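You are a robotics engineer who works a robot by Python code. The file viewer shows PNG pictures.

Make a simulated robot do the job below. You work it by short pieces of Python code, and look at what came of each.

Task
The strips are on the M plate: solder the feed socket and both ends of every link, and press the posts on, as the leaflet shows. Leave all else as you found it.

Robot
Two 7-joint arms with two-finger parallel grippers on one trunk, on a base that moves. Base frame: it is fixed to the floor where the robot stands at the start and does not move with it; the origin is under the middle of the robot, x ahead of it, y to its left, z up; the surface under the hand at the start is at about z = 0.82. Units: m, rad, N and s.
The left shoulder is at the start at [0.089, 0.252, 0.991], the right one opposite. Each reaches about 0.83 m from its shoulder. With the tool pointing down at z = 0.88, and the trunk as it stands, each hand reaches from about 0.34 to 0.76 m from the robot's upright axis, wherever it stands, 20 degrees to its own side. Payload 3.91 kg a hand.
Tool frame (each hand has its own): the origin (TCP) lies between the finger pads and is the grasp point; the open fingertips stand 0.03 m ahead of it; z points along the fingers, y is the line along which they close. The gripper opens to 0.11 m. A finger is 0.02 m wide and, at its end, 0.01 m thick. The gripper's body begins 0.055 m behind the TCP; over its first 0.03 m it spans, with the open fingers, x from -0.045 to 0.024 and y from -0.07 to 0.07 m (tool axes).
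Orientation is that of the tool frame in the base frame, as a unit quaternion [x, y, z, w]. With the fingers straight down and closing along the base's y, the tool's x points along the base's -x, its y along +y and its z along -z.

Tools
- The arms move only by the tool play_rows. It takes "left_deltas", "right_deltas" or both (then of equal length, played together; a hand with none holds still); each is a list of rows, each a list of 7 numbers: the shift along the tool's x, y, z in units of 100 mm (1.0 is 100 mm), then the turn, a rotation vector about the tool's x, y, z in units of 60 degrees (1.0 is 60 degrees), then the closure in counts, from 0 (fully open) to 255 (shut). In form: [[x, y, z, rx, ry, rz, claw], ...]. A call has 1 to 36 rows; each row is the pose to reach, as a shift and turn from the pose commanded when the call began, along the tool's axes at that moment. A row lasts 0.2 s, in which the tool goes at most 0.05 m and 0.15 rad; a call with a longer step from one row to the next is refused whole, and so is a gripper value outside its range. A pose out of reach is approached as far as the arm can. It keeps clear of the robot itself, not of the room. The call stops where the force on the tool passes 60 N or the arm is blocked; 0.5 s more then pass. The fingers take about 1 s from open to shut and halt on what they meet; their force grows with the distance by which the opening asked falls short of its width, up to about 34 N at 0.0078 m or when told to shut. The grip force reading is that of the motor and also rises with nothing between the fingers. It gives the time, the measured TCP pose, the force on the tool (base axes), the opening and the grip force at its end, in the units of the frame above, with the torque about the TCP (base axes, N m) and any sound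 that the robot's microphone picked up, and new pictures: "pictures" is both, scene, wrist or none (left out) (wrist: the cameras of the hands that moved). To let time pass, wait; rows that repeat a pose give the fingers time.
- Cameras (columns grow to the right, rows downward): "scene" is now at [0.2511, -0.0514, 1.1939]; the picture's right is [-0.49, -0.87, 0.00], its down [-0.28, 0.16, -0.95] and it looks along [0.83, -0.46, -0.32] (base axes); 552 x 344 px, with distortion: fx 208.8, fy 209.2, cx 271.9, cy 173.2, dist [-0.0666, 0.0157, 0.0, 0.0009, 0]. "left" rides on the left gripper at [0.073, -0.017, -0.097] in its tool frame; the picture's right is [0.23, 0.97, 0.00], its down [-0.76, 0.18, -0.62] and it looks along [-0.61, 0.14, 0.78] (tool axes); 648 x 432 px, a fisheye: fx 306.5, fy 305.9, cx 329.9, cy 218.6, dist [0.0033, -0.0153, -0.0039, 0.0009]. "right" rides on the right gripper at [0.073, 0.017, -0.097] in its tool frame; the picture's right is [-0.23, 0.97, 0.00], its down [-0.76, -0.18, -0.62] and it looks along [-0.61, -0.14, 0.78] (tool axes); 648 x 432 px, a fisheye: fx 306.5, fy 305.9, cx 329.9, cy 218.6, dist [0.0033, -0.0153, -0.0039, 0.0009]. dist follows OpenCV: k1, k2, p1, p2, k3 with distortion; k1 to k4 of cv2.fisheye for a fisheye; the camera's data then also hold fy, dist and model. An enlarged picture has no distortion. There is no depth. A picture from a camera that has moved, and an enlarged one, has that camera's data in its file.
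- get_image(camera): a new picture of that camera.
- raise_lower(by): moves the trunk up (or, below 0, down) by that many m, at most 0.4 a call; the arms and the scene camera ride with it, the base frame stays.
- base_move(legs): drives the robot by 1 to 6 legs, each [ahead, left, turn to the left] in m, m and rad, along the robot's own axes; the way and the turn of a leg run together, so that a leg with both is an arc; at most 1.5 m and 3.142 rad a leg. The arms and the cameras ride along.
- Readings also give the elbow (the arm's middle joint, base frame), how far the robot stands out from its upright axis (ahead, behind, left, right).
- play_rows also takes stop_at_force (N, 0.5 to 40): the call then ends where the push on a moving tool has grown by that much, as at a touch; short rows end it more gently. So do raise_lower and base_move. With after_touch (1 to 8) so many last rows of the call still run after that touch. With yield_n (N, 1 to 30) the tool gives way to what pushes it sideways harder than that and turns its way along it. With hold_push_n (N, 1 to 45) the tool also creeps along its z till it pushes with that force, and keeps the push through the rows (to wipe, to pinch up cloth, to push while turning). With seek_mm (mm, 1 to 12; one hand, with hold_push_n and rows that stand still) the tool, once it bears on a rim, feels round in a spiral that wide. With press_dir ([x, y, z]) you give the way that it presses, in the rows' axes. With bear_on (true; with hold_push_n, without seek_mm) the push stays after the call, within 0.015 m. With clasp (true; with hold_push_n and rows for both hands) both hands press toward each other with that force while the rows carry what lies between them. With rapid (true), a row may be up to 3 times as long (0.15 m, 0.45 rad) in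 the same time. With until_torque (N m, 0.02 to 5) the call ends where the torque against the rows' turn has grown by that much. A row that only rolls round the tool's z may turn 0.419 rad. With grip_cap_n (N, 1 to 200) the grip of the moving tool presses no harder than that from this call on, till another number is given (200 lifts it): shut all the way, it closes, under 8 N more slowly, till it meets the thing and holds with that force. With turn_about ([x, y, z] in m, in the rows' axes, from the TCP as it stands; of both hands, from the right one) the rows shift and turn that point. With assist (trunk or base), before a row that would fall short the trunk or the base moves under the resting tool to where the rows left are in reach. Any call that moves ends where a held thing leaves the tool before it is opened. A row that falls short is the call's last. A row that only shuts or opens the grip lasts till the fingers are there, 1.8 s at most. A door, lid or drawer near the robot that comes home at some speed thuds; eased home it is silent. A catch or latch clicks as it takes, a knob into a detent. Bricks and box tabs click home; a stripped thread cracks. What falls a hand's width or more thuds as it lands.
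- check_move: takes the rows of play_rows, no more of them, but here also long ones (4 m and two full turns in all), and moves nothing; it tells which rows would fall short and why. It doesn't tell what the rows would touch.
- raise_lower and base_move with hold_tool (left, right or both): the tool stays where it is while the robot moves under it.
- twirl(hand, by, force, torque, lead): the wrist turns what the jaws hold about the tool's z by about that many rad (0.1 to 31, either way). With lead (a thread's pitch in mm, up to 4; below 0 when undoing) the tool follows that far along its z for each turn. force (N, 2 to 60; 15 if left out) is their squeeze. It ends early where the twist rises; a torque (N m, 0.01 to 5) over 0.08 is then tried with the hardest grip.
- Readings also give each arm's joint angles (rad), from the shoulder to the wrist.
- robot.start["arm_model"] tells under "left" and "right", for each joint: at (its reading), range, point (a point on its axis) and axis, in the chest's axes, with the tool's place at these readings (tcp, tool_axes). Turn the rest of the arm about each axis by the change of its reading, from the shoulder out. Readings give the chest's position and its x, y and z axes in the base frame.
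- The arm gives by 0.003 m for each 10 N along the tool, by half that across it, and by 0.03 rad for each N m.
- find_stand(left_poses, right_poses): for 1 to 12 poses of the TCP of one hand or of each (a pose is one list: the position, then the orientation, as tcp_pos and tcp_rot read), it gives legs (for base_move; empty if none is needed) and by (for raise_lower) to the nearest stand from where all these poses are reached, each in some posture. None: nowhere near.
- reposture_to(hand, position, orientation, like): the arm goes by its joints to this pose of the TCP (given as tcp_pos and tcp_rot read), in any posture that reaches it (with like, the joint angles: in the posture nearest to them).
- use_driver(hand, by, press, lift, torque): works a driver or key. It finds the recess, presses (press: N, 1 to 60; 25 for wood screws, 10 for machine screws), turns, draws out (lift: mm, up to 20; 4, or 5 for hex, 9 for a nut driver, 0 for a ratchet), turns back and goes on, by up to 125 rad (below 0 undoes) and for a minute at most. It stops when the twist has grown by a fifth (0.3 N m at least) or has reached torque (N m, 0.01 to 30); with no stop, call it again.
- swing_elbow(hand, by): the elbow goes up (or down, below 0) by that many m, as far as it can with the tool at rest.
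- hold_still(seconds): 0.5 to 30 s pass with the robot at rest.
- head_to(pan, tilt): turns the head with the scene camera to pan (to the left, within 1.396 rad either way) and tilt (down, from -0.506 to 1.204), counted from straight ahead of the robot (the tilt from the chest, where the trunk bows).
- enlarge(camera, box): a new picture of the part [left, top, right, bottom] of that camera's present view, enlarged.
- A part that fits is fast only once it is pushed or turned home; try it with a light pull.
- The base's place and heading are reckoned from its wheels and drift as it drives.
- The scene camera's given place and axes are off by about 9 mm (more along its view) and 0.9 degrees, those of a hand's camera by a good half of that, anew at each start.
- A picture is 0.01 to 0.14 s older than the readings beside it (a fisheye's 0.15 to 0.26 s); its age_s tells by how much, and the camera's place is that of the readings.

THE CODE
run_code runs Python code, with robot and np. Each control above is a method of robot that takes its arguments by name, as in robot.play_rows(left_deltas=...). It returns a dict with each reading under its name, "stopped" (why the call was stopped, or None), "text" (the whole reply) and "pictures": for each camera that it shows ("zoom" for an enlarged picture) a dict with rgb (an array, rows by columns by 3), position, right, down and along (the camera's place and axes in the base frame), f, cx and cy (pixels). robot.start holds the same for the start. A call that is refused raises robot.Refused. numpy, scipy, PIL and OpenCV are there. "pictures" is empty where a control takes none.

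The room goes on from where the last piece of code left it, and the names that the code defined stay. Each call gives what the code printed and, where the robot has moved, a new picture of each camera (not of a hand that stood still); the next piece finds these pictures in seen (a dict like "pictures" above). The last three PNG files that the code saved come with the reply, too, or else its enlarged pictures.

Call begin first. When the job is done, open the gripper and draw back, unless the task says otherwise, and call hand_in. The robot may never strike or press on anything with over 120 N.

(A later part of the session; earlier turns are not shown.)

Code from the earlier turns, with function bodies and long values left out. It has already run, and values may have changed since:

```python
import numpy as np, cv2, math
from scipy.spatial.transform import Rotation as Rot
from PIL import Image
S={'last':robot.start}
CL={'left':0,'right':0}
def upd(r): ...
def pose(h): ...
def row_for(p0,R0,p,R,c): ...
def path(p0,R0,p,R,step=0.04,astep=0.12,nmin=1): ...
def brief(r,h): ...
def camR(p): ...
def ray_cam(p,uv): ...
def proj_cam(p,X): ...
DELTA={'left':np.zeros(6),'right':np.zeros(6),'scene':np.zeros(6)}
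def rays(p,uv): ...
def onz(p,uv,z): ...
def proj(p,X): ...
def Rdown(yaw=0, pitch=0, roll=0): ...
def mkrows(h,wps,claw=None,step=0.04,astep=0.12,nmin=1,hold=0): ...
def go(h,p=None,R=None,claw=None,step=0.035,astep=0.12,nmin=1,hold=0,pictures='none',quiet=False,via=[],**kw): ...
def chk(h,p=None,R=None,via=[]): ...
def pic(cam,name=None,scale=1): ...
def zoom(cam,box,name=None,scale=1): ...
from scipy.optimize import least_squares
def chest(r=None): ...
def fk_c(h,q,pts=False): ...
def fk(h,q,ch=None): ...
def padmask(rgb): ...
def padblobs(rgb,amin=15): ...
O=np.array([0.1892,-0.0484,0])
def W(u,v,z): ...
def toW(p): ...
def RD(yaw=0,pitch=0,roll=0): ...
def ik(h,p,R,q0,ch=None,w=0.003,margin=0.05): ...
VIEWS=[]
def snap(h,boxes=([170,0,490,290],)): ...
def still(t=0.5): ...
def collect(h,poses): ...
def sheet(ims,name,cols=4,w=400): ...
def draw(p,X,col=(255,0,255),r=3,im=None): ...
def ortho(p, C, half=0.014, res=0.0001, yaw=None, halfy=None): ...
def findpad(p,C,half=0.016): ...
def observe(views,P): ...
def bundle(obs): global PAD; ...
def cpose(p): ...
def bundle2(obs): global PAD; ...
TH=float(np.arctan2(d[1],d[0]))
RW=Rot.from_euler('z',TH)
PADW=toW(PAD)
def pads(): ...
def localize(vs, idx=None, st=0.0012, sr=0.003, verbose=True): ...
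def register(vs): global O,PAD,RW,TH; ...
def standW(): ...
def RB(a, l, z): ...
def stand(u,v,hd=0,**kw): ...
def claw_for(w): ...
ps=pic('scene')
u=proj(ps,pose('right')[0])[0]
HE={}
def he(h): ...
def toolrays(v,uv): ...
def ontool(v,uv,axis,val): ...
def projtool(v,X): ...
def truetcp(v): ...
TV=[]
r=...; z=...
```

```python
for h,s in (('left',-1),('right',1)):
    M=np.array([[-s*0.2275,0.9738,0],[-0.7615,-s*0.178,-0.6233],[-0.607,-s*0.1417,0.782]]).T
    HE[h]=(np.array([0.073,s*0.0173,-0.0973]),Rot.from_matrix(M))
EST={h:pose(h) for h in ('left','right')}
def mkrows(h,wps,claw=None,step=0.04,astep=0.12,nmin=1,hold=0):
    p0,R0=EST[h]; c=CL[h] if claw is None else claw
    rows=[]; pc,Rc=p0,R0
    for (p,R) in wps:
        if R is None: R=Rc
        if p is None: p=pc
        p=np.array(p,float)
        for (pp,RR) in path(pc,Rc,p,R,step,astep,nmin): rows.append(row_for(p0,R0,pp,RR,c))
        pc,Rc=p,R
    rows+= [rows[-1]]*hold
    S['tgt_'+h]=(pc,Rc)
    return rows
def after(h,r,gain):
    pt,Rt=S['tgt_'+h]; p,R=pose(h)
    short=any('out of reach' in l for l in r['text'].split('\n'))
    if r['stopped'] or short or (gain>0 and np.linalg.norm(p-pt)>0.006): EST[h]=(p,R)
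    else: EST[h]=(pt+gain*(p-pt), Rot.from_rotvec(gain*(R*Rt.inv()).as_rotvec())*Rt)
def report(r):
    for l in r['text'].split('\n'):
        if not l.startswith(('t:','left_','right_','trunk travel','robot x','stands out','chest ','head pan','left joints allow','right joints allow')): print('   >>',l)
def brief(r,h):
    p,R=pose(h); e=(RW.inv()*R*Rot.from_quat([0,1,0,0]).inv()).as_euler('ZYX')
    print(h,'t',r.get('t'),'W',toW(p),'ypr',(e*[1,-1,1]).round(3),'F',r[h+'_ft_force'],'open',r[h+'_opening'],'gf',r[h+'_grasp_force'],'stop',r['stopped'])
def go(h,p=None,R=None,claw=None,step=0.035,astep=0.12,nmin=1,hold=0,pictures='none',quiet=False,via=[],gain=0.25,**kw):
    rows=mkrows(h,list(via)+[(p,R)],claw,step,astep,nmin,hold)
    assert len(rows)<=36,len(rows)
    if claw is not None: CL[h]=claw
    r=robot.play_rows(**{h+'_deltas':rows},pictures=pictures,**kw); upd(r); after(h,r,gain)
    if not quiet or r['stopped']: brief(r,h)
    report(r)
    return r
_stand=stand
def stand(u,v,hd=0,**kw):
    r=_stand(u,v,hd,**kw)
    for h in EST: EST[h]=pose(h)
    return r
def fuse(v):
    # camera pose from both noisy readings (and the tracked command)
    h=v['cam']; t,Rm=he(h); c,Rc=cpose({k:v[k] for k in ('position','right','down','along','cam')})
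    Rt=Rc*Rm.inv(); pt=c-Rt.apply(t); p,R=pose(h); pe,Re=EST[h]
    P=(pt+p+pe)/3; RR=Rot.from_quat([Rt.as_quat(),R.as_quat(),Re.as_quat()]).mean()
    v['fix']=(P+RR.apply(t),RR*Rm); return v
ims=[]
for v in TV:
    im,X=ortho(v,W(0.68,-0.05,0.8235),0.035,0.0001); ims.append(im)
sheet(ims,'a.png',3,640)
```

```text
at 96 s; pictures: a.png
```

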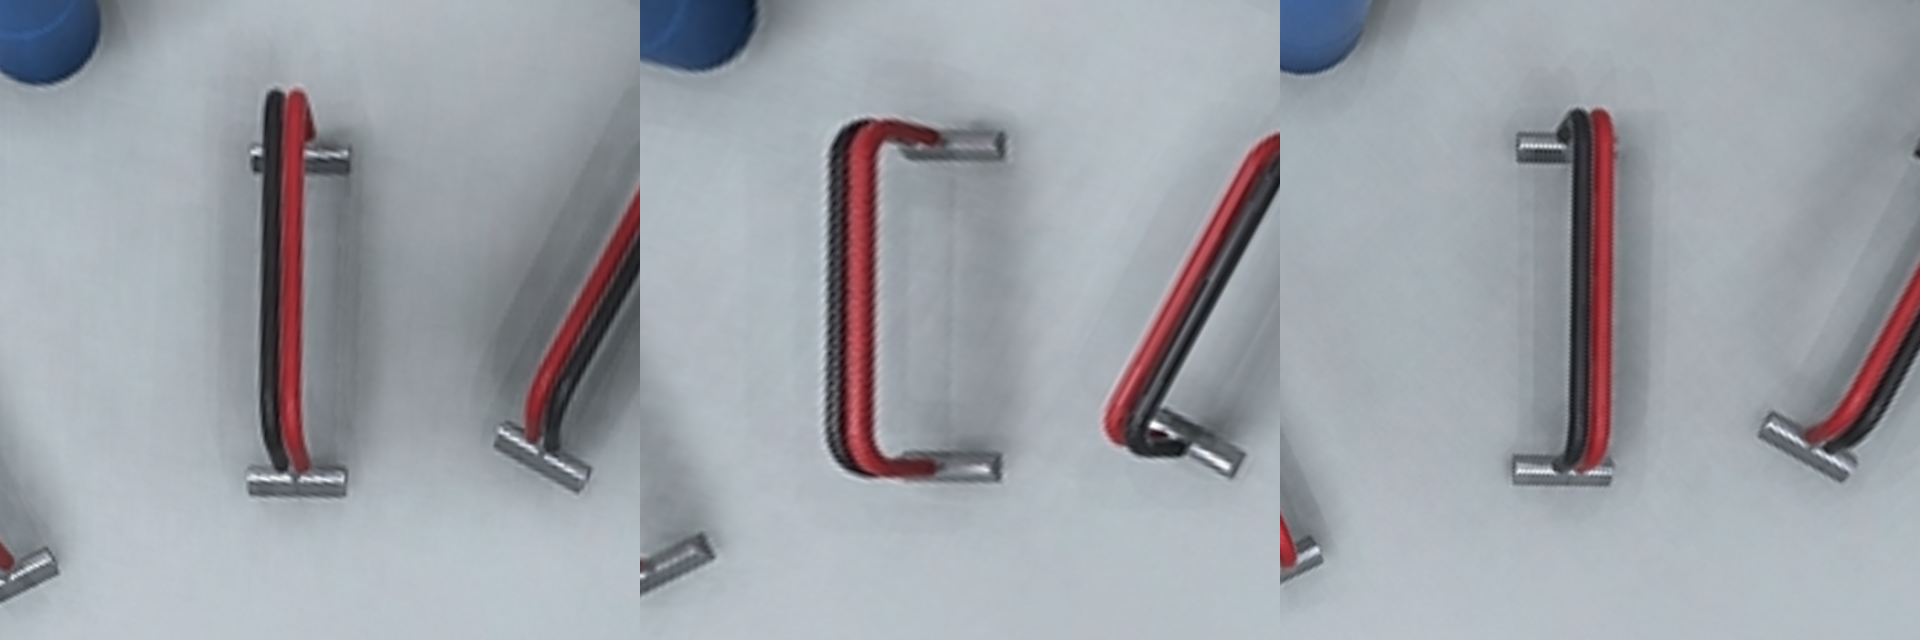

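```python
def tri(cs,ds):
    A=np.zeros((3,3)); b=np.zeros(3)
    for c,d in zip(cs,ds):
        d=d/np.linalg.norm(d); M=np.eye(3)-np.outer(d,d); A+=M; b+=M@c
    X=np.linalg.solve(A,b); return X,[round(float(np.linalg.norm(np.cross(X-c,d/np.linalg.norm(d))))*1000,2) for c,d in zip(cs,ds)]
def opt(px,C=(0.68,-0.05,0.8235),sc=0.07/640,n=640): return W(C[0]-(px[1]-n/2)*sc,C[1]-(px[0]-n/2)*sc,C[2])
cs=[cpose(v)[0] for v in TV]
for nm,pp in {'near':[(297,482),(310,467),(282,470)],'far':[(300,159),(315,146),(286,147)]}.items():
    X,e=tri(cs,[opt(p)-c for p,c in zip(pp,cs)]); print(nm,toW(X),e)
for zz in (0.830,0.832,0.834,0.836):
    out=[]
    for p,c in zip([(293,260),(221,290),(322,285)],cs):
        d=opt(p)-c; out.append(toW(c+d*(zz-c[2])/d[2])[1])
    print(zz,np.array(out))
ps=pic('scene'); u=proj(ps,W(0.657,-0.14,0.828))[0]; print(u)
z1=zoom('scene',[u[0]-44,u[1]-28,u[0]+44,u[1]+28]); localize([zoom('scene',[100,180,400,344])]); 
z2=zoom('right',[260,140,370,250],'b.png',1.5)
Image.fromarray(z1['rgb']).resize((1656,1041),Image.LANCZOS).save('a.png')
```

```text
near [ 0.6638 -0.0467  0.8202] [0.44, 0.25, 0.24]
far [ 0.6997 -0.0471  0.8202] [0.32, 0.17, 0.27]
0.83 [-0.0479 -0.0445 -0.0487]
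0.832 [-0.0482 -0.0462 -0.0483]
0.834 [-0.0485 -0.0478 -0.0478]
0.836 [-0.0487 -0.0495 -0.0474]
[261.9358 173.3111]
loc pads [2, 3, 4, 5, 6, 7, 8, 9, 10, 13, 14] shift mm [ 1.32  1.   -0.37] rot mrad [ 0.6 -0.5 -0. ] res 0.18
at 96 s; pictures: b.png, a.png
```

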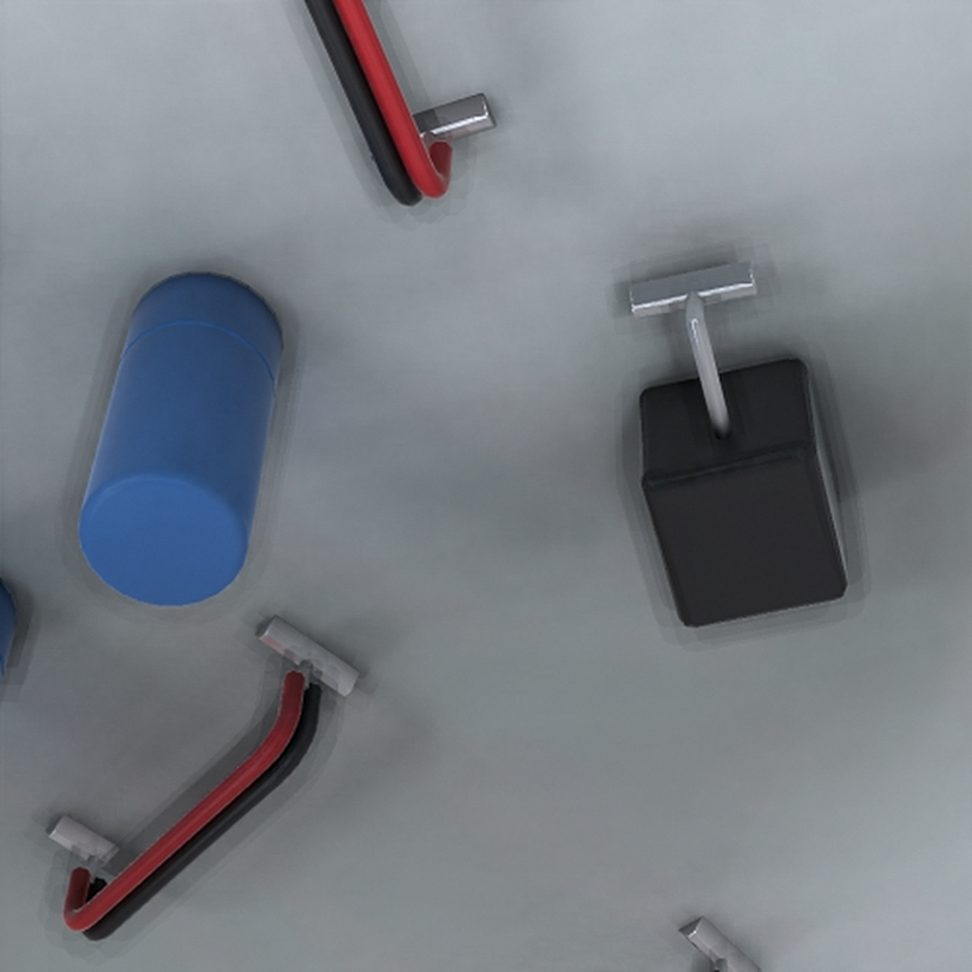

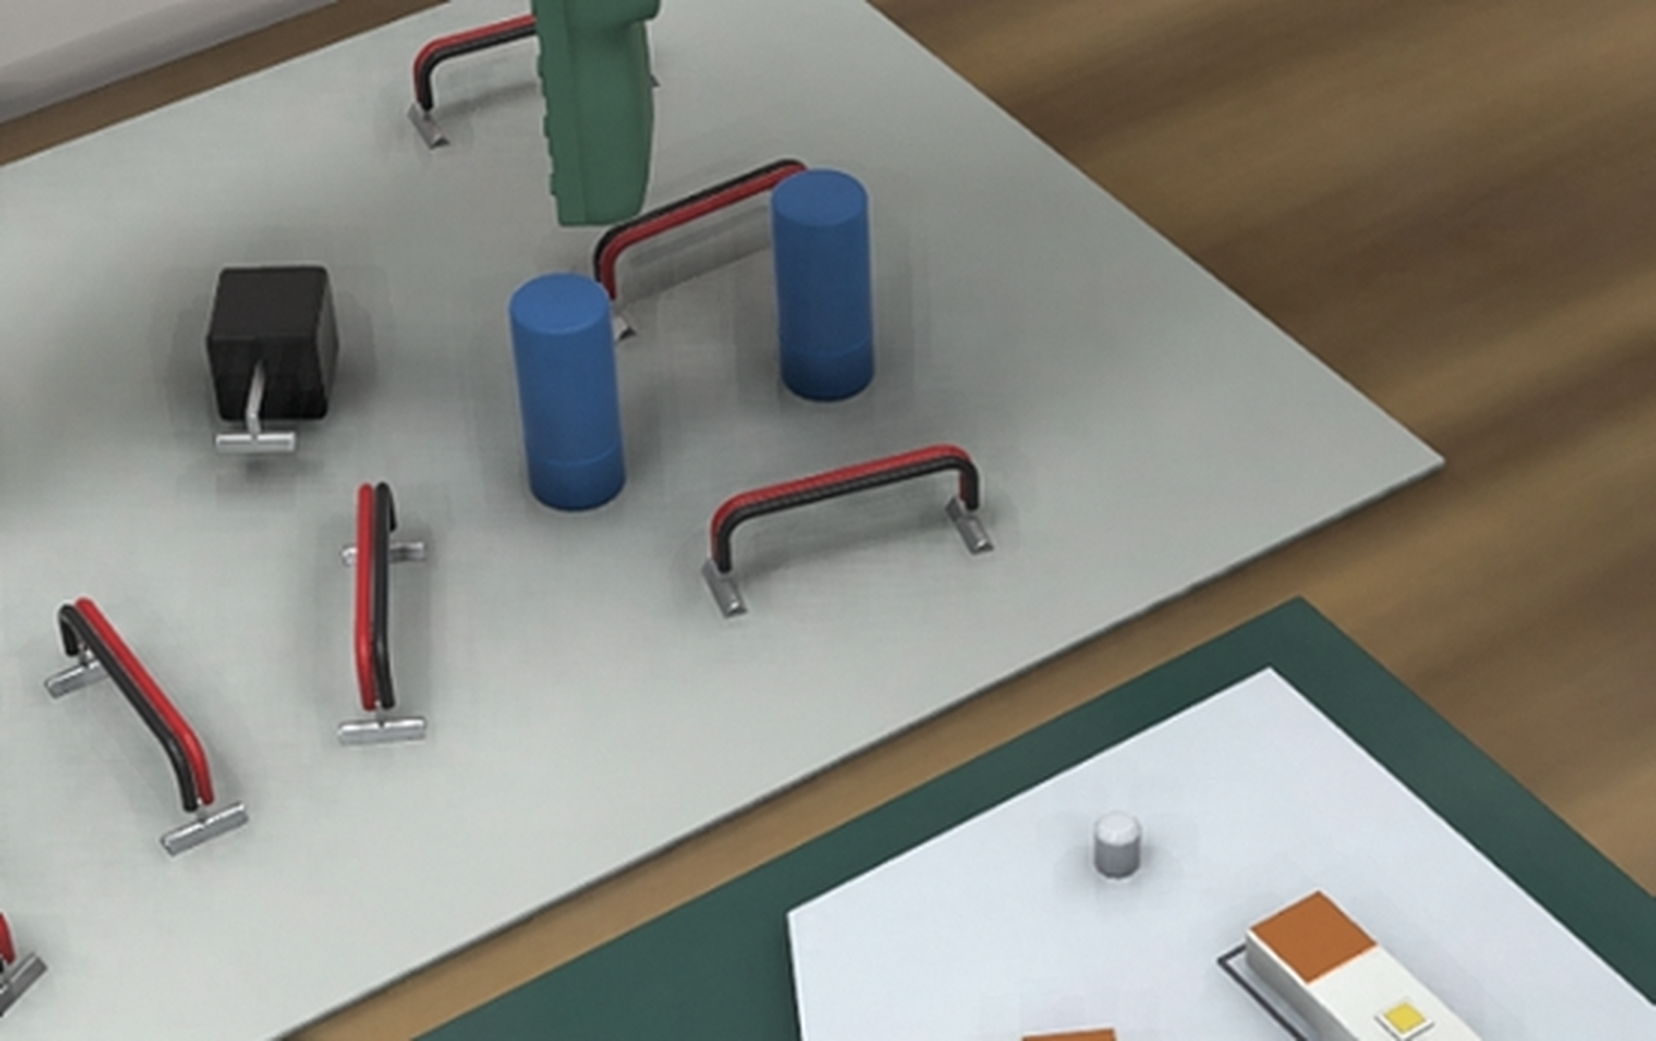

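```python
from scipy.optimize import minimize
from scipy.spatial import cKDTree
LK=dict(half=0.0178,H=0.0135,z0=0.0035,rb=0.004,off=0.0011,r=0.00115)
def wirepts(side,L=LK,n=14):
    h,H,z0,rb=L['half'],L['H'],L['z0'],L['rb']
    leg=[(h,z) for z in np.linspace(z0,H-rb,n)]
    arc=[(h-rb+rb*np.cos(a),H-rb+rb*np.sin(a)) for a in np.linspace(0,np.pi/2,n)]
    top=[(x,H) for x in np.linspace(h-rb,-(h-rb),5*n)]
    a=leg+arc; P=a+top+[(-x,z) for x,z in a[::-1]]
    P=np.array(P); return np.c_[P[:,0],np.full(len(P),side*L['off']),P[:,1]]
def footpts(L=LK):
    return [np.array([[s*L['half']+a*0.0015,b*0.0054,0] for a,b in ((1,1),(1,-1),(-1,-1),(-1,1))]) for s in (1,-1)]
def redmap(rgb):
    f=rgb.astype(float); R,G,B=f[...,0],f[...,1],f[...,2]
    s=(R-np.maximum(G,B))/(R+25); o=(G-B)/(R+25)
    return np.clip((s-0.15)/0.2,0,1)*(o<0.1)
def redpix(v,C,rad=0.026):
    m=redmap(v['rgb'])>0.5
    m=cv2.morphologyEx(m.astype(np.uint8),cv2.MORPH_OPEN,np.ones((2,2),np.uint8))
    n,lab,st,cen=cv2.connectedComponentsWithStats(m)
    c,R=cpose(v); out=[]
    for i in range(1,n):
        if st[i,4]<15: continue
        d=R.apply(ray_cam(v,cen[i]))[0]
        if np.linalg.norm(np.cross(C-c,d))<rad: out.append(np.argwhere(lab==i)[:,::-1])
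    return np.concatenate(out).astype(float)-0.5 if out else None
def linkpose(x,z): return W(x[0],x[1],z),Rot.from_euler('z',TH+x[2])
def drawlink(v,p,R,side,im=None):
    im=v['rgb'].copy() if im is None else im
    for sd,col in ((side,(0,255,255)),(-side,(255,255,0))):
        cv2.polylines(im,[(proj(v,p+R.apply(wirepts(sd)))*16).astype(np.int32)],False,col,1,cv2.LINE_AA,4)
    for F in footpts(): cv2.polylines(im,[(proj(v,p+R.apply(F))*16).astype(np.int32)],True,(0,255,0),1,cv2.LINE_AA,4)
    return im
def linkres(v,px,p,R,side,L=LK):
    P=p+R.apply(wirepts(side,L,30)); uv=proj(v,P); sc=np.linalg.norm(P.mean(0)-cpose(v)[0])/v['f']*1000
    d,_=cKDTree(uv).query(px); return d*sc
def fitlink(v,x0,side,z,pr=True):
    px=redpix(v,W(x0[0],x0[1],z+0.011),0.012); px=px[::max(1,len(px)//1500)]
    def f(x):
        d=linkres(v,px,*linkpose(x,z),side); return d**2
    s=least_squares(f,x0,x_scale=[0.001,0.001,0.05],diff_step=None,loss='soft_l1',f_scale=2)
    if pr: print('link',s.x.round(4),'deg',np.degrees(s.x[2]).round(1),'rms',np.sqrt(s.fun.mean()).round(2),len(px))
    return s.x
ZT=0.8205
LINKS={'A':([0.762,-0.017,np.radians(54)],1),'B':([0.666,-0.006,np.radians(27)],-1),'C':([0.6817,-0.047,0],-1),'D':([0.682,-0.083,np.radians(-30)],1),'E':([0.783,-0.162,np.radians(82)],-1),'F':([0.726,-0.16,np.radians(89)],1),'G':([0.66,-0.141,np.radians(76)],-1)}
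ims=[v['rgb'].copy() for v in TV]
for k,(x0,sd) in LINKS.items():
    for j,v in enumerate(TV):
        try:
            print(k,j,end=' '); x=fitlink(v,np.array(x0),sd,ZT); drawlink(v,*linkpose(x,ZT),sd,ims[j])
        except Exception as e: print('fail',e)
Image.fromarray(ims[0]).resize((1296,1296),Image.LANCZOS).save('a.png');Image.fromarray(ims[1]).resize((1296,1296),Image.LANCZOS).save('b.png')
```

```text
A 0 link [ 0.7658 -0.0186  0.9229] deg 52.9 rms 0.77 463
A 1 link [ 0.7652 -0.0176  0.9219] deg 52.8 rms 0.58 248
A 2 link [ 0.7657 -0.0185  0.9233] deg 52.9 rms 0.76 360
B 0 link [ 0.6686 -0.0069  0.4562] deg 26.1 rms 0.9 745
B 1 link [ 0.6687 -0.0059  0.4487] deg 25.7 rms 0.76 512
B 2 link [ 0.6692 -0.0066  0.4491] deg 25.7 rms 0.89 1016
C 0 link [ 0.682  -0.047  -0.0143] deg -0.8 rms 0.7 605
C 1 link [ 0.6816 -0.0461 -0.0134] deg -0.8 rms 0.73 603
C 2 link [ 0.682  -0.0467 -0.015 ] deg -0.9 rms 0.69 673
D 0 link [ 0.6823 -0.0829 -0.5051] deg -28.9 rms 0.59 484
D 1 link [ 0.682  -0.0822 -0.5042] deg -28.9 rms 0.59 471
D 2 link [ 0.6825 -0.0828 -0.5072] deg -29.1 rms 0.73 671
E 0 link [ 0.7833 -0.1649  1.4107] deg 80.8 rms 0.52 231
E 1 link [ 0.7823 -0.1639  1.4122] deg 80.9 rms 0.63 599
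E 2 link [ 0.783  -0.1641  1.4087] deg 80.7 rms 0.53 227
F 0 link [ 0.7261 -0.1627  1.557 ] deg 89.2 rms 0.67 458
F 1 link [ 0.7254 -0.1616  1.5596] deg 89.4 rms 0.74 928
F 2 link [ 0.7261 -0.162   1.5642] deg 89.6 rms 0.67 367
G 0 link [ 0.6594 -0.1431  1.3123] deg 75.2 rms 0.65 551
G 1 link [ 0.6591 -0.1422  1.3137] deg 75.3 rms 0.75 936
G 2 link [ 0.6598 -0.1422  1.3167] deg 75.4 rms 0.63 324
at 96 s; pictures: a.png, b.png
```

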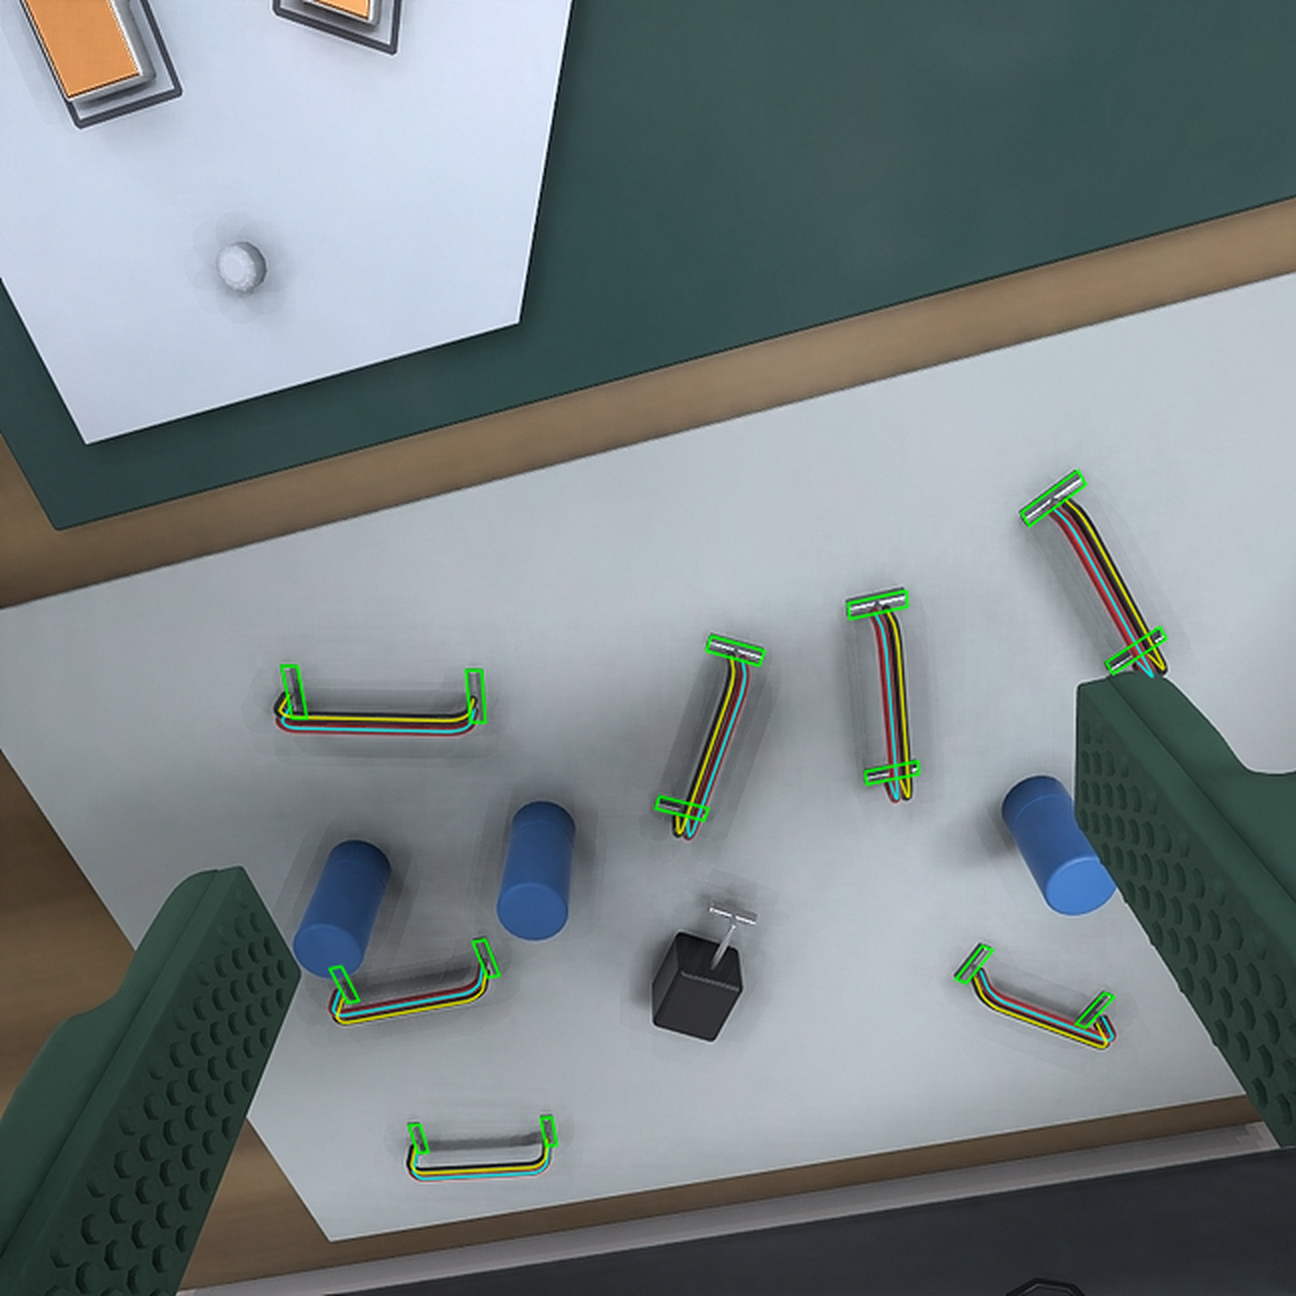

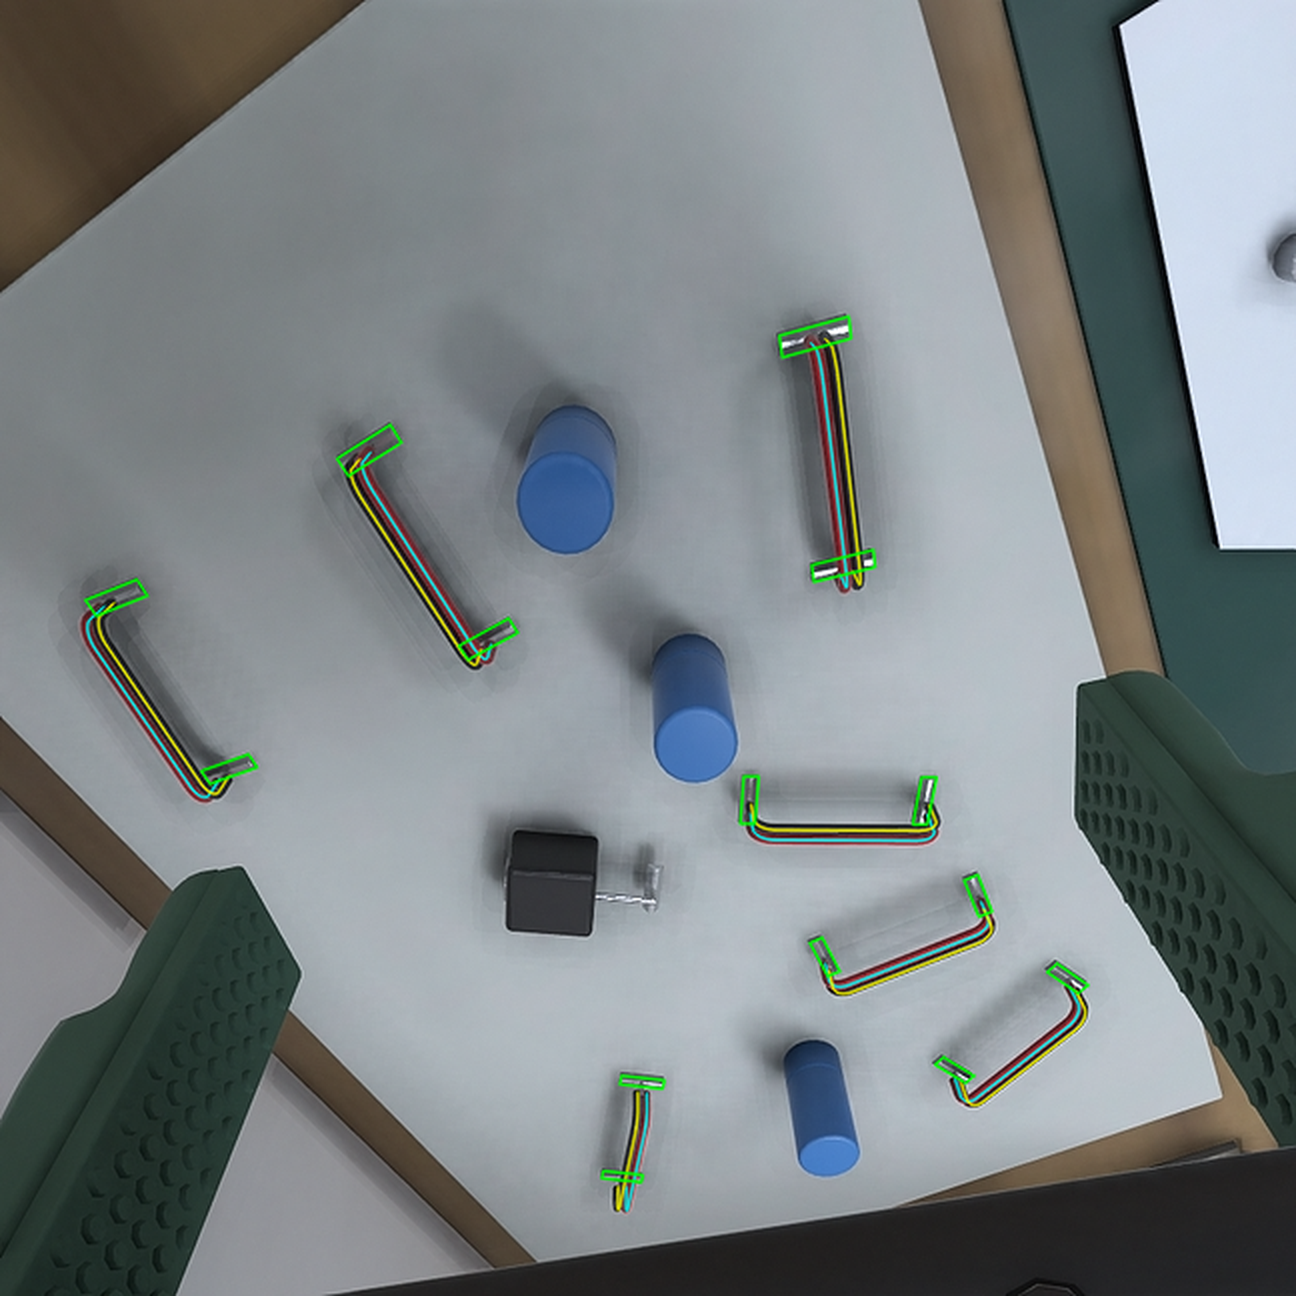

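```python
LINKS={'A':([0.7656,-0.0182,0.923],1),'B':([0.6688,-0.0065,0.451],-1),'C':([0.6819,-0.0466,-0.014],-1),'D':([0.6823,-0.0826,-0.505],1),'E':([0.7829,-0.1643,1.41],-1),'F':([0.7259,-0.1621,1.56],1),'G':([0.6594,-0.1425,1.314],-1)}
go('right',W(0.62,-0.16,1.0),RD(0.9,0.25)); still()
pr=pic('right','a.png',2); 
r=robot.head_to(pan=-0.2,tilt=0.6); upd(r); ps=pic('scene','b.png',2)
```

```text
right t 98.7 W [ 0.6201 -0.1592  0.9991] ypr [0.898 0.251 0.001] F [0.3, -0.2, -1.2] open 0.1101 gf 0.0 stop None
at 100 s; pictures: scene, right, a.png, b.png
```

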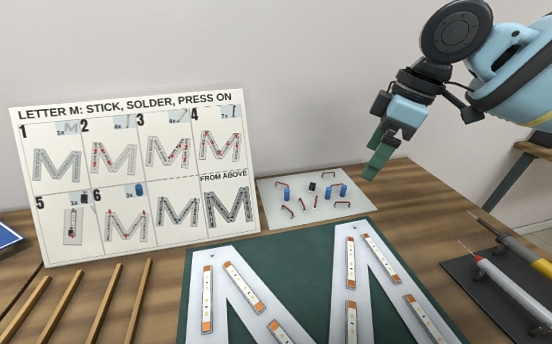

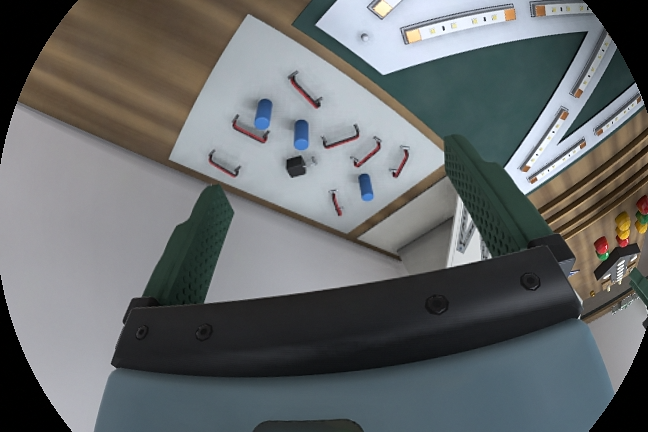

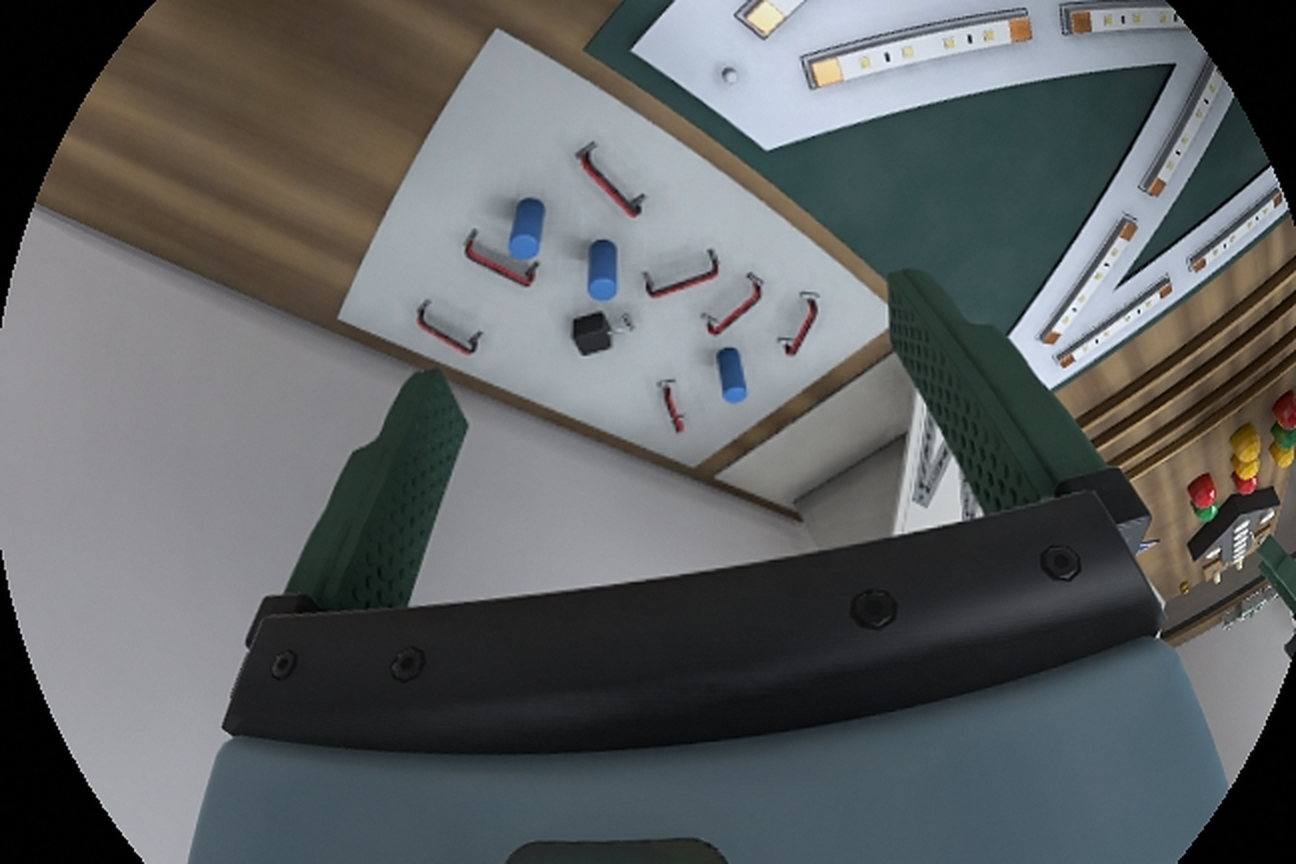

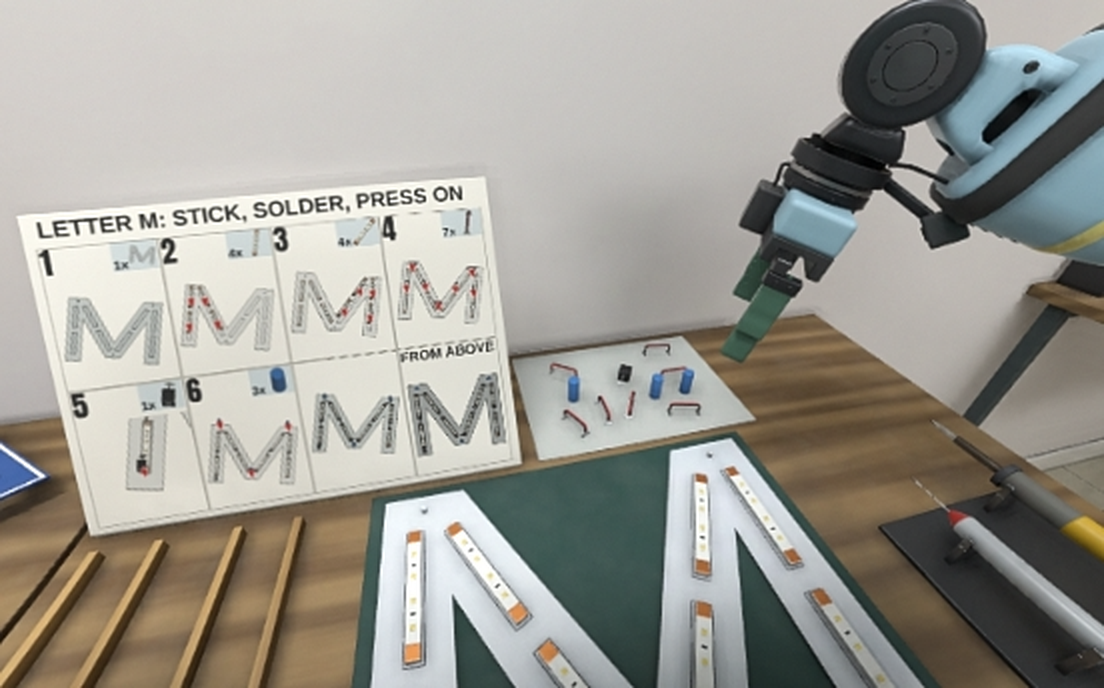

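```python
br=toW(onz(ps,np.array([[521,463],[90,535]])/2,0.822)); print('bottom',br)
print('foot/back',toW(onz(pr,np.array([[715,477],[795,507],[696,467],[338,319],[498,29]])/2,0.82)))
for uv,vv in (((484,177),br[0,1]),((19,216),br[1,1])):
    c,d=rays(ps,np.array(uv)/2); c=toW(c); d=RW.inv().apply(d[0]); print('top',c+d*(vv-c[1])/d[1])
# posts: top centres in the three tray views
posts={'p1':[(539,442),(1062-648,578),(1760-1296,304)],'p2':[(267,455),(995-648,373),(1527-1296,464)],'p3':[(165,476),(931-648,253),(1467-1296,521)]}
for k,pp in posts.items():
    rr=[rays(v,p) for v,p in zip(TV,pp)]; X,e=tri([a[0] for a in rr],[a[1][0] for a in rr]); print(k,toW(X),e)
```

```text
bottom [[0.6266 0.0647 0.822 ]
 [0.6271 0.4853 0.822 ]]
foot/back [[ 0.8179  0.0684  0.82  ]
 [ 0.8147  0.1608  0.82  ]
 [ 0.8157  0.0468  0.82  ]
 [ 0.8176 -0.2228  0.82  ]
 [ 0.6279 -0.2225  0.82  ]]
top [0.789  0.0647 1.0785]
top [0.7791 0.4853 1.0805]
p1 [ 0.7145 -0.0184  0.8516] [0.53, 0.34, 0.21]
p2 [ 0.6964 -0.1209  0.851 ] [0.44, 0.21, 0.42]
p3 [ 0.6956 -0.1629  0.8517] [0.43, 0.08, 0.37]
at 100 s; pictures: none, as the robot has not moved
```

```python
POSTS={'p1':(0.7145,-0.0184),'p2':(0.6964,-0.1209),'p3':(0.6956,-0.1629)}
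def look(h,box=None,name=None):
    still(); z=zoom(h,box or [250,50,410,210]); fuse(z); return z
def sync(v):
    EST[v['cam']]=truetcp(v)
GZ=0.0355   # TCP above the link's feet
def hover_link(k,flip=False,h='right'):
    x,sd=LINKS[k]; yaw=x[2]-(np.pi if flip else 0)
    p=W(x[0],x[1],ZT+GZ+0.045); R=RD(yaw)
    e=toW(EST[h][0]); via=[(W(e[0],e[1],max(e[2],0.92)),None),(W(x[0],x[1],0.925),R)]
    c=chk(h,W(x[0],x[1],ZT+GZ),R,via); print(c)
    if 'every' not in c: return None
    go(h,p,R,claw=claw_for(0.016),via=via,hold=1)
    v=look(h,[250,20,410,200]); sync(v); x=fitlink(v,np.array(x),sd,ZT); 
    go(h,W(x[0],x[1],ZT+GZ+0.014),RD(x[2]-(np.pi if flip else 0)),gain=0,step=0.015)
    v=look(h); sync(v); x=fitlink(v,np.array(x),sd,ZT); LINKS[k]=(list(x),sd)
    pt,Rt=truetcp(v); pl,Rl=linkpose(x,ZT); print('link in tool mm',(Rt.inv().apply(pl-pt)*1000).round(2))
    Image.fromarray(drawlink(v,pl,Rl,sd)).resize((972,972),Image.LANCZOS).save('a.png')
    return v
v=hover_link('C')
```

```text
every row is in reach
right t 103.9 W [ 0.6814 -0.0456  0.9014] ypr [-0.014 -0.001  0.004] F [0.2, -0.6, 0.0] open 0.0157 gf 0.0 stop None
link [ 0.6818 -0.0475 -0.0166] deg -1.0 rms 0.61 1987
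right t 105.4 W [ 0.6819 -0.0466  0.8681] ypr [-0.012 -0.001  0.004] F [-1.0, -0.3, 0.0] open 0.0157 gf 0.0 stop None
link [ 0.6817 -0.0475 -0.0174] deg -1.0 rms 0.58 1819
link in tool mm [ 0.07 -0.75 48.88]
at 106 s; pictures: scene, right, a.png
```

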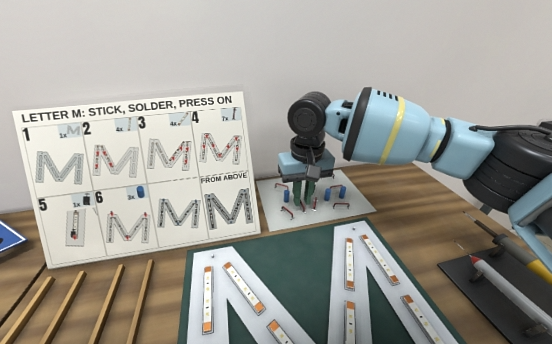

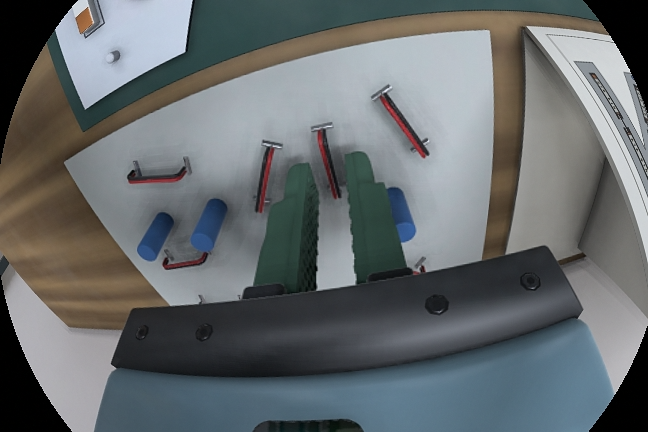

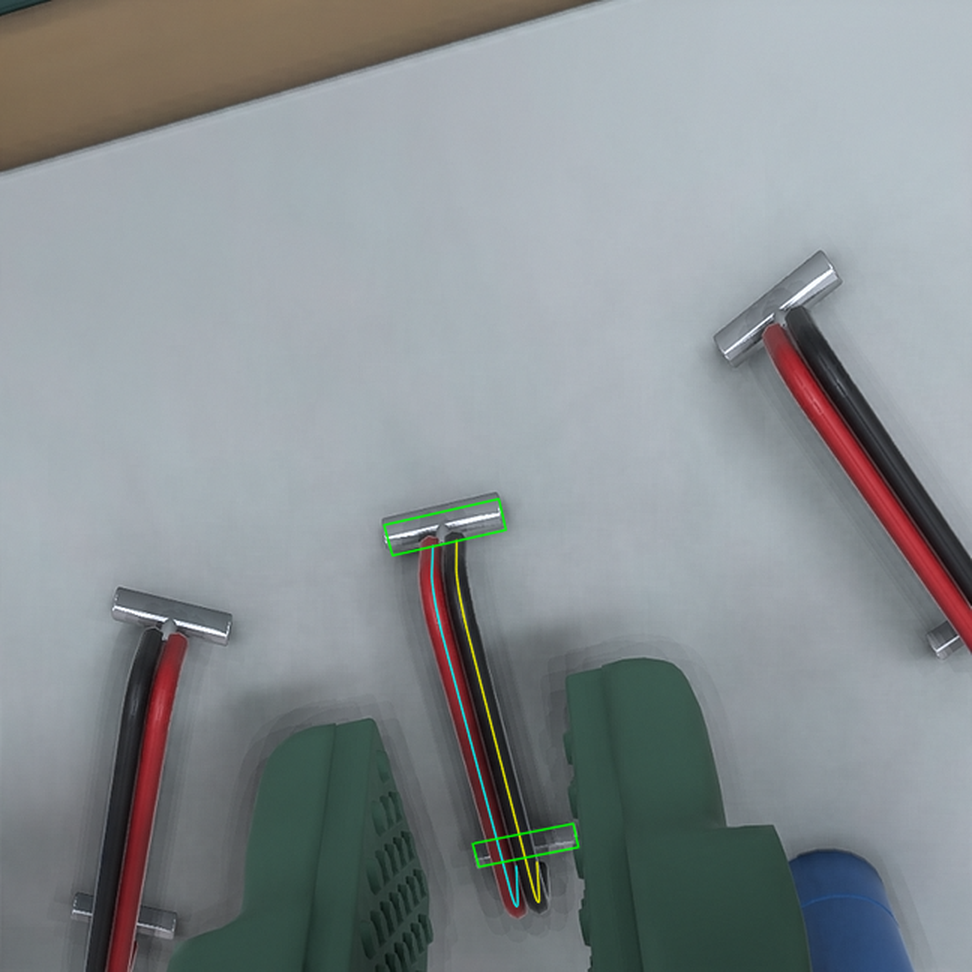

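```python
HELD={}
def grab_link(k,flip=False,h='right'):
    x,sd=LINKS[k]; yaw=x[2]-(np.pi if flip else 0)
    go(h,W(x[0],x[1],ZT+GZ),RD(yaw),gain=0,step=0.007,stop_at_force=4)
    v=look(h); x=fitlink(v,np.array(x),sd,ZT); pt,Rt=truetcp(v); pl,Rl=linkpose(x,ZT); rel=Rt.inv().apply(pl-pt); print('link in tool mm',(rel*1000).round(2))
    go(h,claw=255,hold=4,gain=0,grip_cap_n=12)
    v1=look(h)
    go(h,EST[h][0]+[0,0,0.05],step=0.015,gain=0)
    v2=look(h); HELD[h]=dict(rel=np.array([rel[0],0,rel[2]]),side=sd*(-1 if flip else 1))
    ims=[v['rgb']]
    for vv in (v1,v2):
        pt,Rt=truetcp(vv); ims.append(drawlink(vv,pt+Rt.apply(HELD[h]['rel']),Rt*Rot.from_quat([0,1,0,0]),HELD[h]['side']))
    sheet(ims,'a.png',3,648); return v2
v2=grab_link('C')
```

```text
right t 106.9 W [ 0.682  -0.048   0.8565] ypr [-0.022 -0.001 -0.004] F [0.6, 0.9, 0.3] open 0.0157 gf 0.0 stop None
link [ 0.6805 -0.0474 -0.0182] deg -1.0 rms 0.57 1967
link in tool mm [ 1.37  0.01 35.41]
right t 109.4 W [ 0.682  -0.048   0.8564] ypr [-0.022 -0.001 -0.004] F [0.3, -0.3, -0.6] open 0.0037 gf 13.4 stop None
right t 111.1 W [ 0.6814 -0.0491  0.9075] ypr [-0.022 -0.001 -0.004] F [1.1, 0.6, -0.2] open 0.0037 gf 13.5 stop None
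at 112 s; pictures: scene, right, a.png
```

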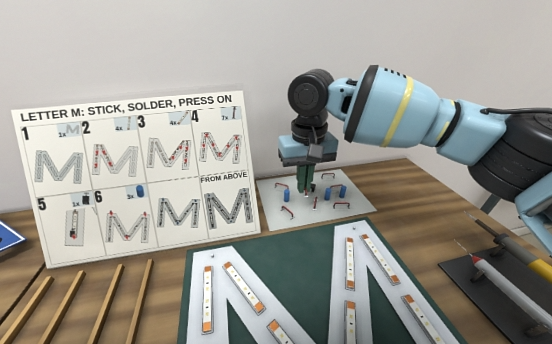

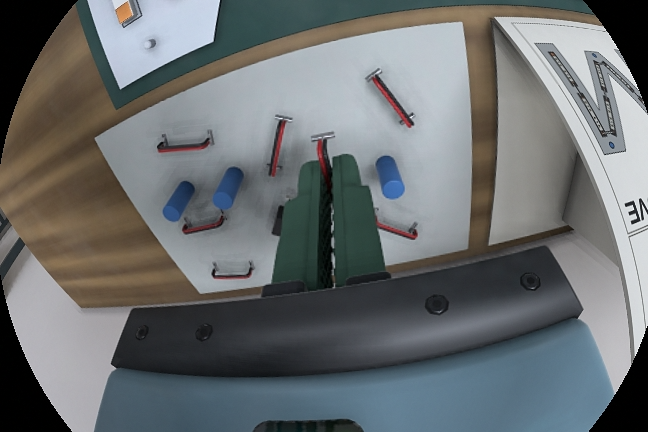

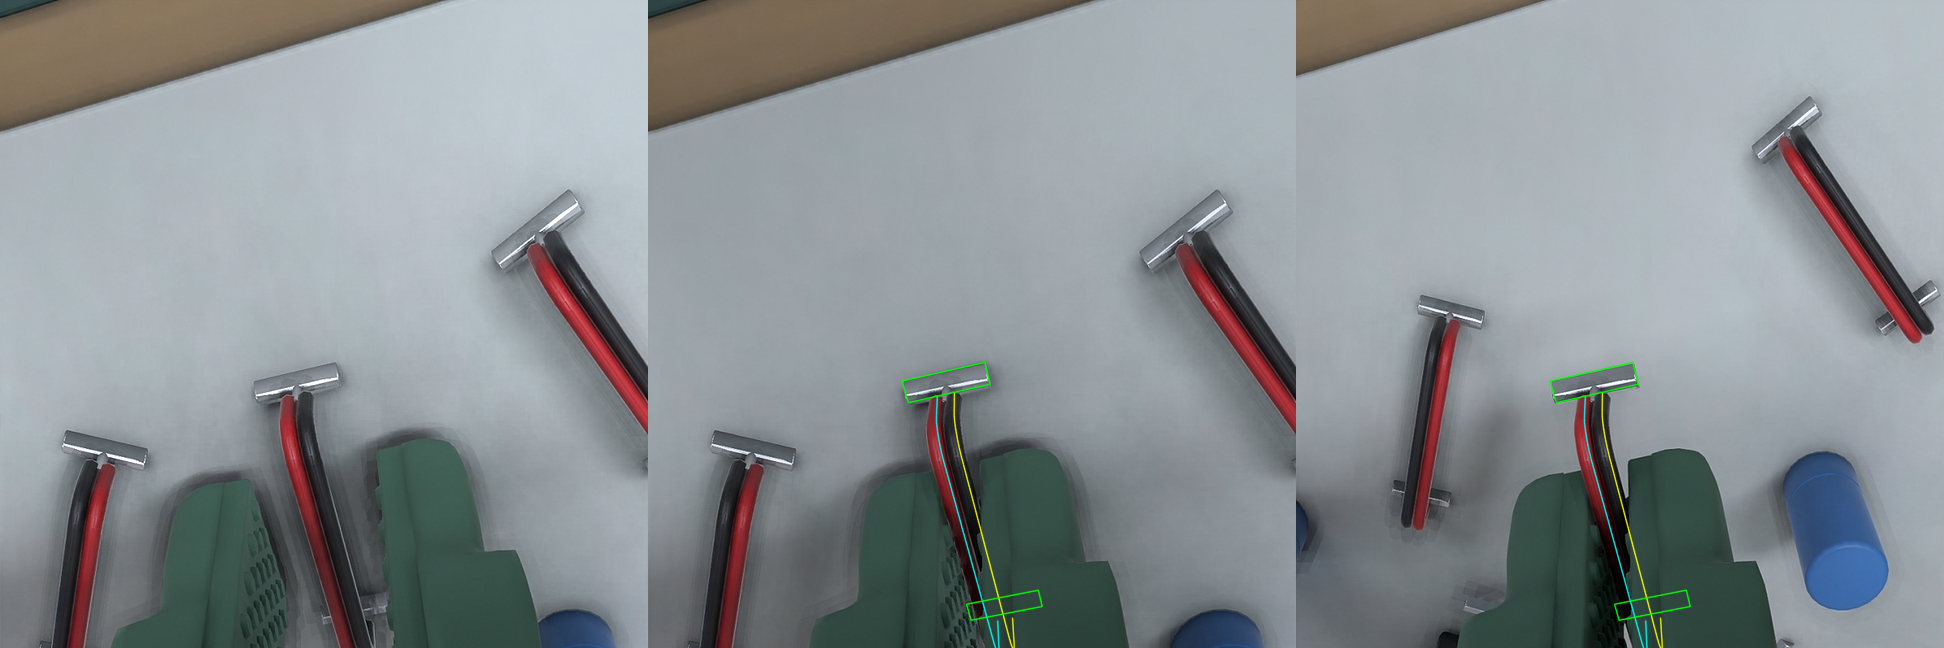

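```python
FLIP=Rot.from_quat([0,1,0,0])
def site(i):
    a,b=PADW[2*i+1],PADW[2*i+2]; return (a+b)/2, np.arctan2(b[1]-a[1],b[0]-a[0])
def lookloc(h,boxes=([160,0,500,290],[330,0,620,270],[30,0,320,270]),idx=None,verbose=True):
    still(); vs=[zoom(h,b) for b in boxes]; z=zoom(h,[250,50,410,210])
    fuse(z); c0,R0=z['fix']
    x=localize(vs,idx=idx,verbose=verbose)
    if x is not None: z['fix']=vs[0]['fix']
    return z,vs
def tcp_for(h,C,yaw,dz):
    R=RD(yaw); return W(C[0],C[1],C[2]+dz)-R.apply(HELD[h]['rel']),R
def padsq(i):
    j=i^1; d=PADW[j]-PADW[i]; d=d/np.linalg.norm(d); n=np.array([-d[1],d[0],0])
    return O+RW.apply(np.array([PADW[i]+a*0.0053*d+b*0.0053*n for a,b in ((1,1),(1,-1),(-1,-1),(-1,1))]))
def drawpads(v,im=None):
    im=v['rgb'].copy() if im is None else im
    for i in range(16):
        uv=proj(v,padsq(i))
        if np.abs(uv).max()<3000: cv2.polylines(im,[(uv*16).astype(np.int32)],True,(255,0,255),1,cv2.LINE_AA,4)
    return im
def err_link(h,v,C,yaw):
    pt,Rt=truetcp(v); pl=pt+Rt.apply(HELD[h]['rel']); e=(toW(pl)-C)*1000; er=(Rt*RD(yaw).inv()).as_rotvec()
    print('   link off by mm',e.round(2),'rot mrad',(RW.inv().apply(er)*1000).round(1)); return e,er
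def hover_site(i,yaw,h='right'):
    C,_=site(i); e=toW(EST[h][0]); p,R=tcp_for(h,C,yaw,0.025)
    via=[(W(e[0],e[1],max(e[2],0.92)),None),(W(C[0],C[1],0.92),R)]
    c=chk(h,*tcp_for(h,C,yaw,0),via); print(c)
    if 'every' not in c: return None
    go(h,p,R,via=via,hold=1)
    idx=[j for j in range(16) if j not in USED]
    v,vs=lookloc(h,idx=idx); sync(v); err_link(h,v,C,yaw)
    for it in range(3):
        go(h,*tcp_for(h,C,yaw,0.004),gain=0,step=0.012,quiet=True)
        v,vs=lookloc(h,idx=[j for j in idx if j not in (2*i+1,2*i+2)]); sync(v); e,er=err_link(h,v,C,yaw)
        if np.hypot(e[0],e[1])<0.4 and np.linalg.norm(er)<0.012: break
    pt,Rt=truetcp(v); im=drawlink(v,pt+Rt.apply(HELD[h]['rel']),Rt*FLIP,HELD[h]['side'],drawpads(v))
    sheet([im,drawpads(vs[0])],'a.png',2,800); return v
USED=set()
v=hover_site(0,0.0)
```

```text
every row is in reach
right t 114.6 W [0.449  0.1744 0.8898] ypr [-0.008 -0.004 -0.001] F [1.3, -0.4, 0.4] open 0.0037 gf 13.9 stop None
loc pads [1, 5, 6, 1, 0, 1, 5, 6, 7, 8, 9, 10, 13, 14] shift mm [ 1.02 -0.38  0.83] rot mrad [ 1.7 -0.4  0.1] res 0.12
   link off by mm [ 1.71 -0.47 24.59] rot mrad [ 0.5  0.7 -4.4]
loc pads [5, 6, 0, 5, 6, 7, 8, 9, 10, 13, 14] shift mm [ 1.   -1.6   1.13] rot mrad [ 1.1 -0.5  0.2] res 0.12
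   link off by mm [-0.11 -0.31  3.77] rot mrad [0.2 1.1 4. ]
at 116 s; pictures: scene, right, a.png
```

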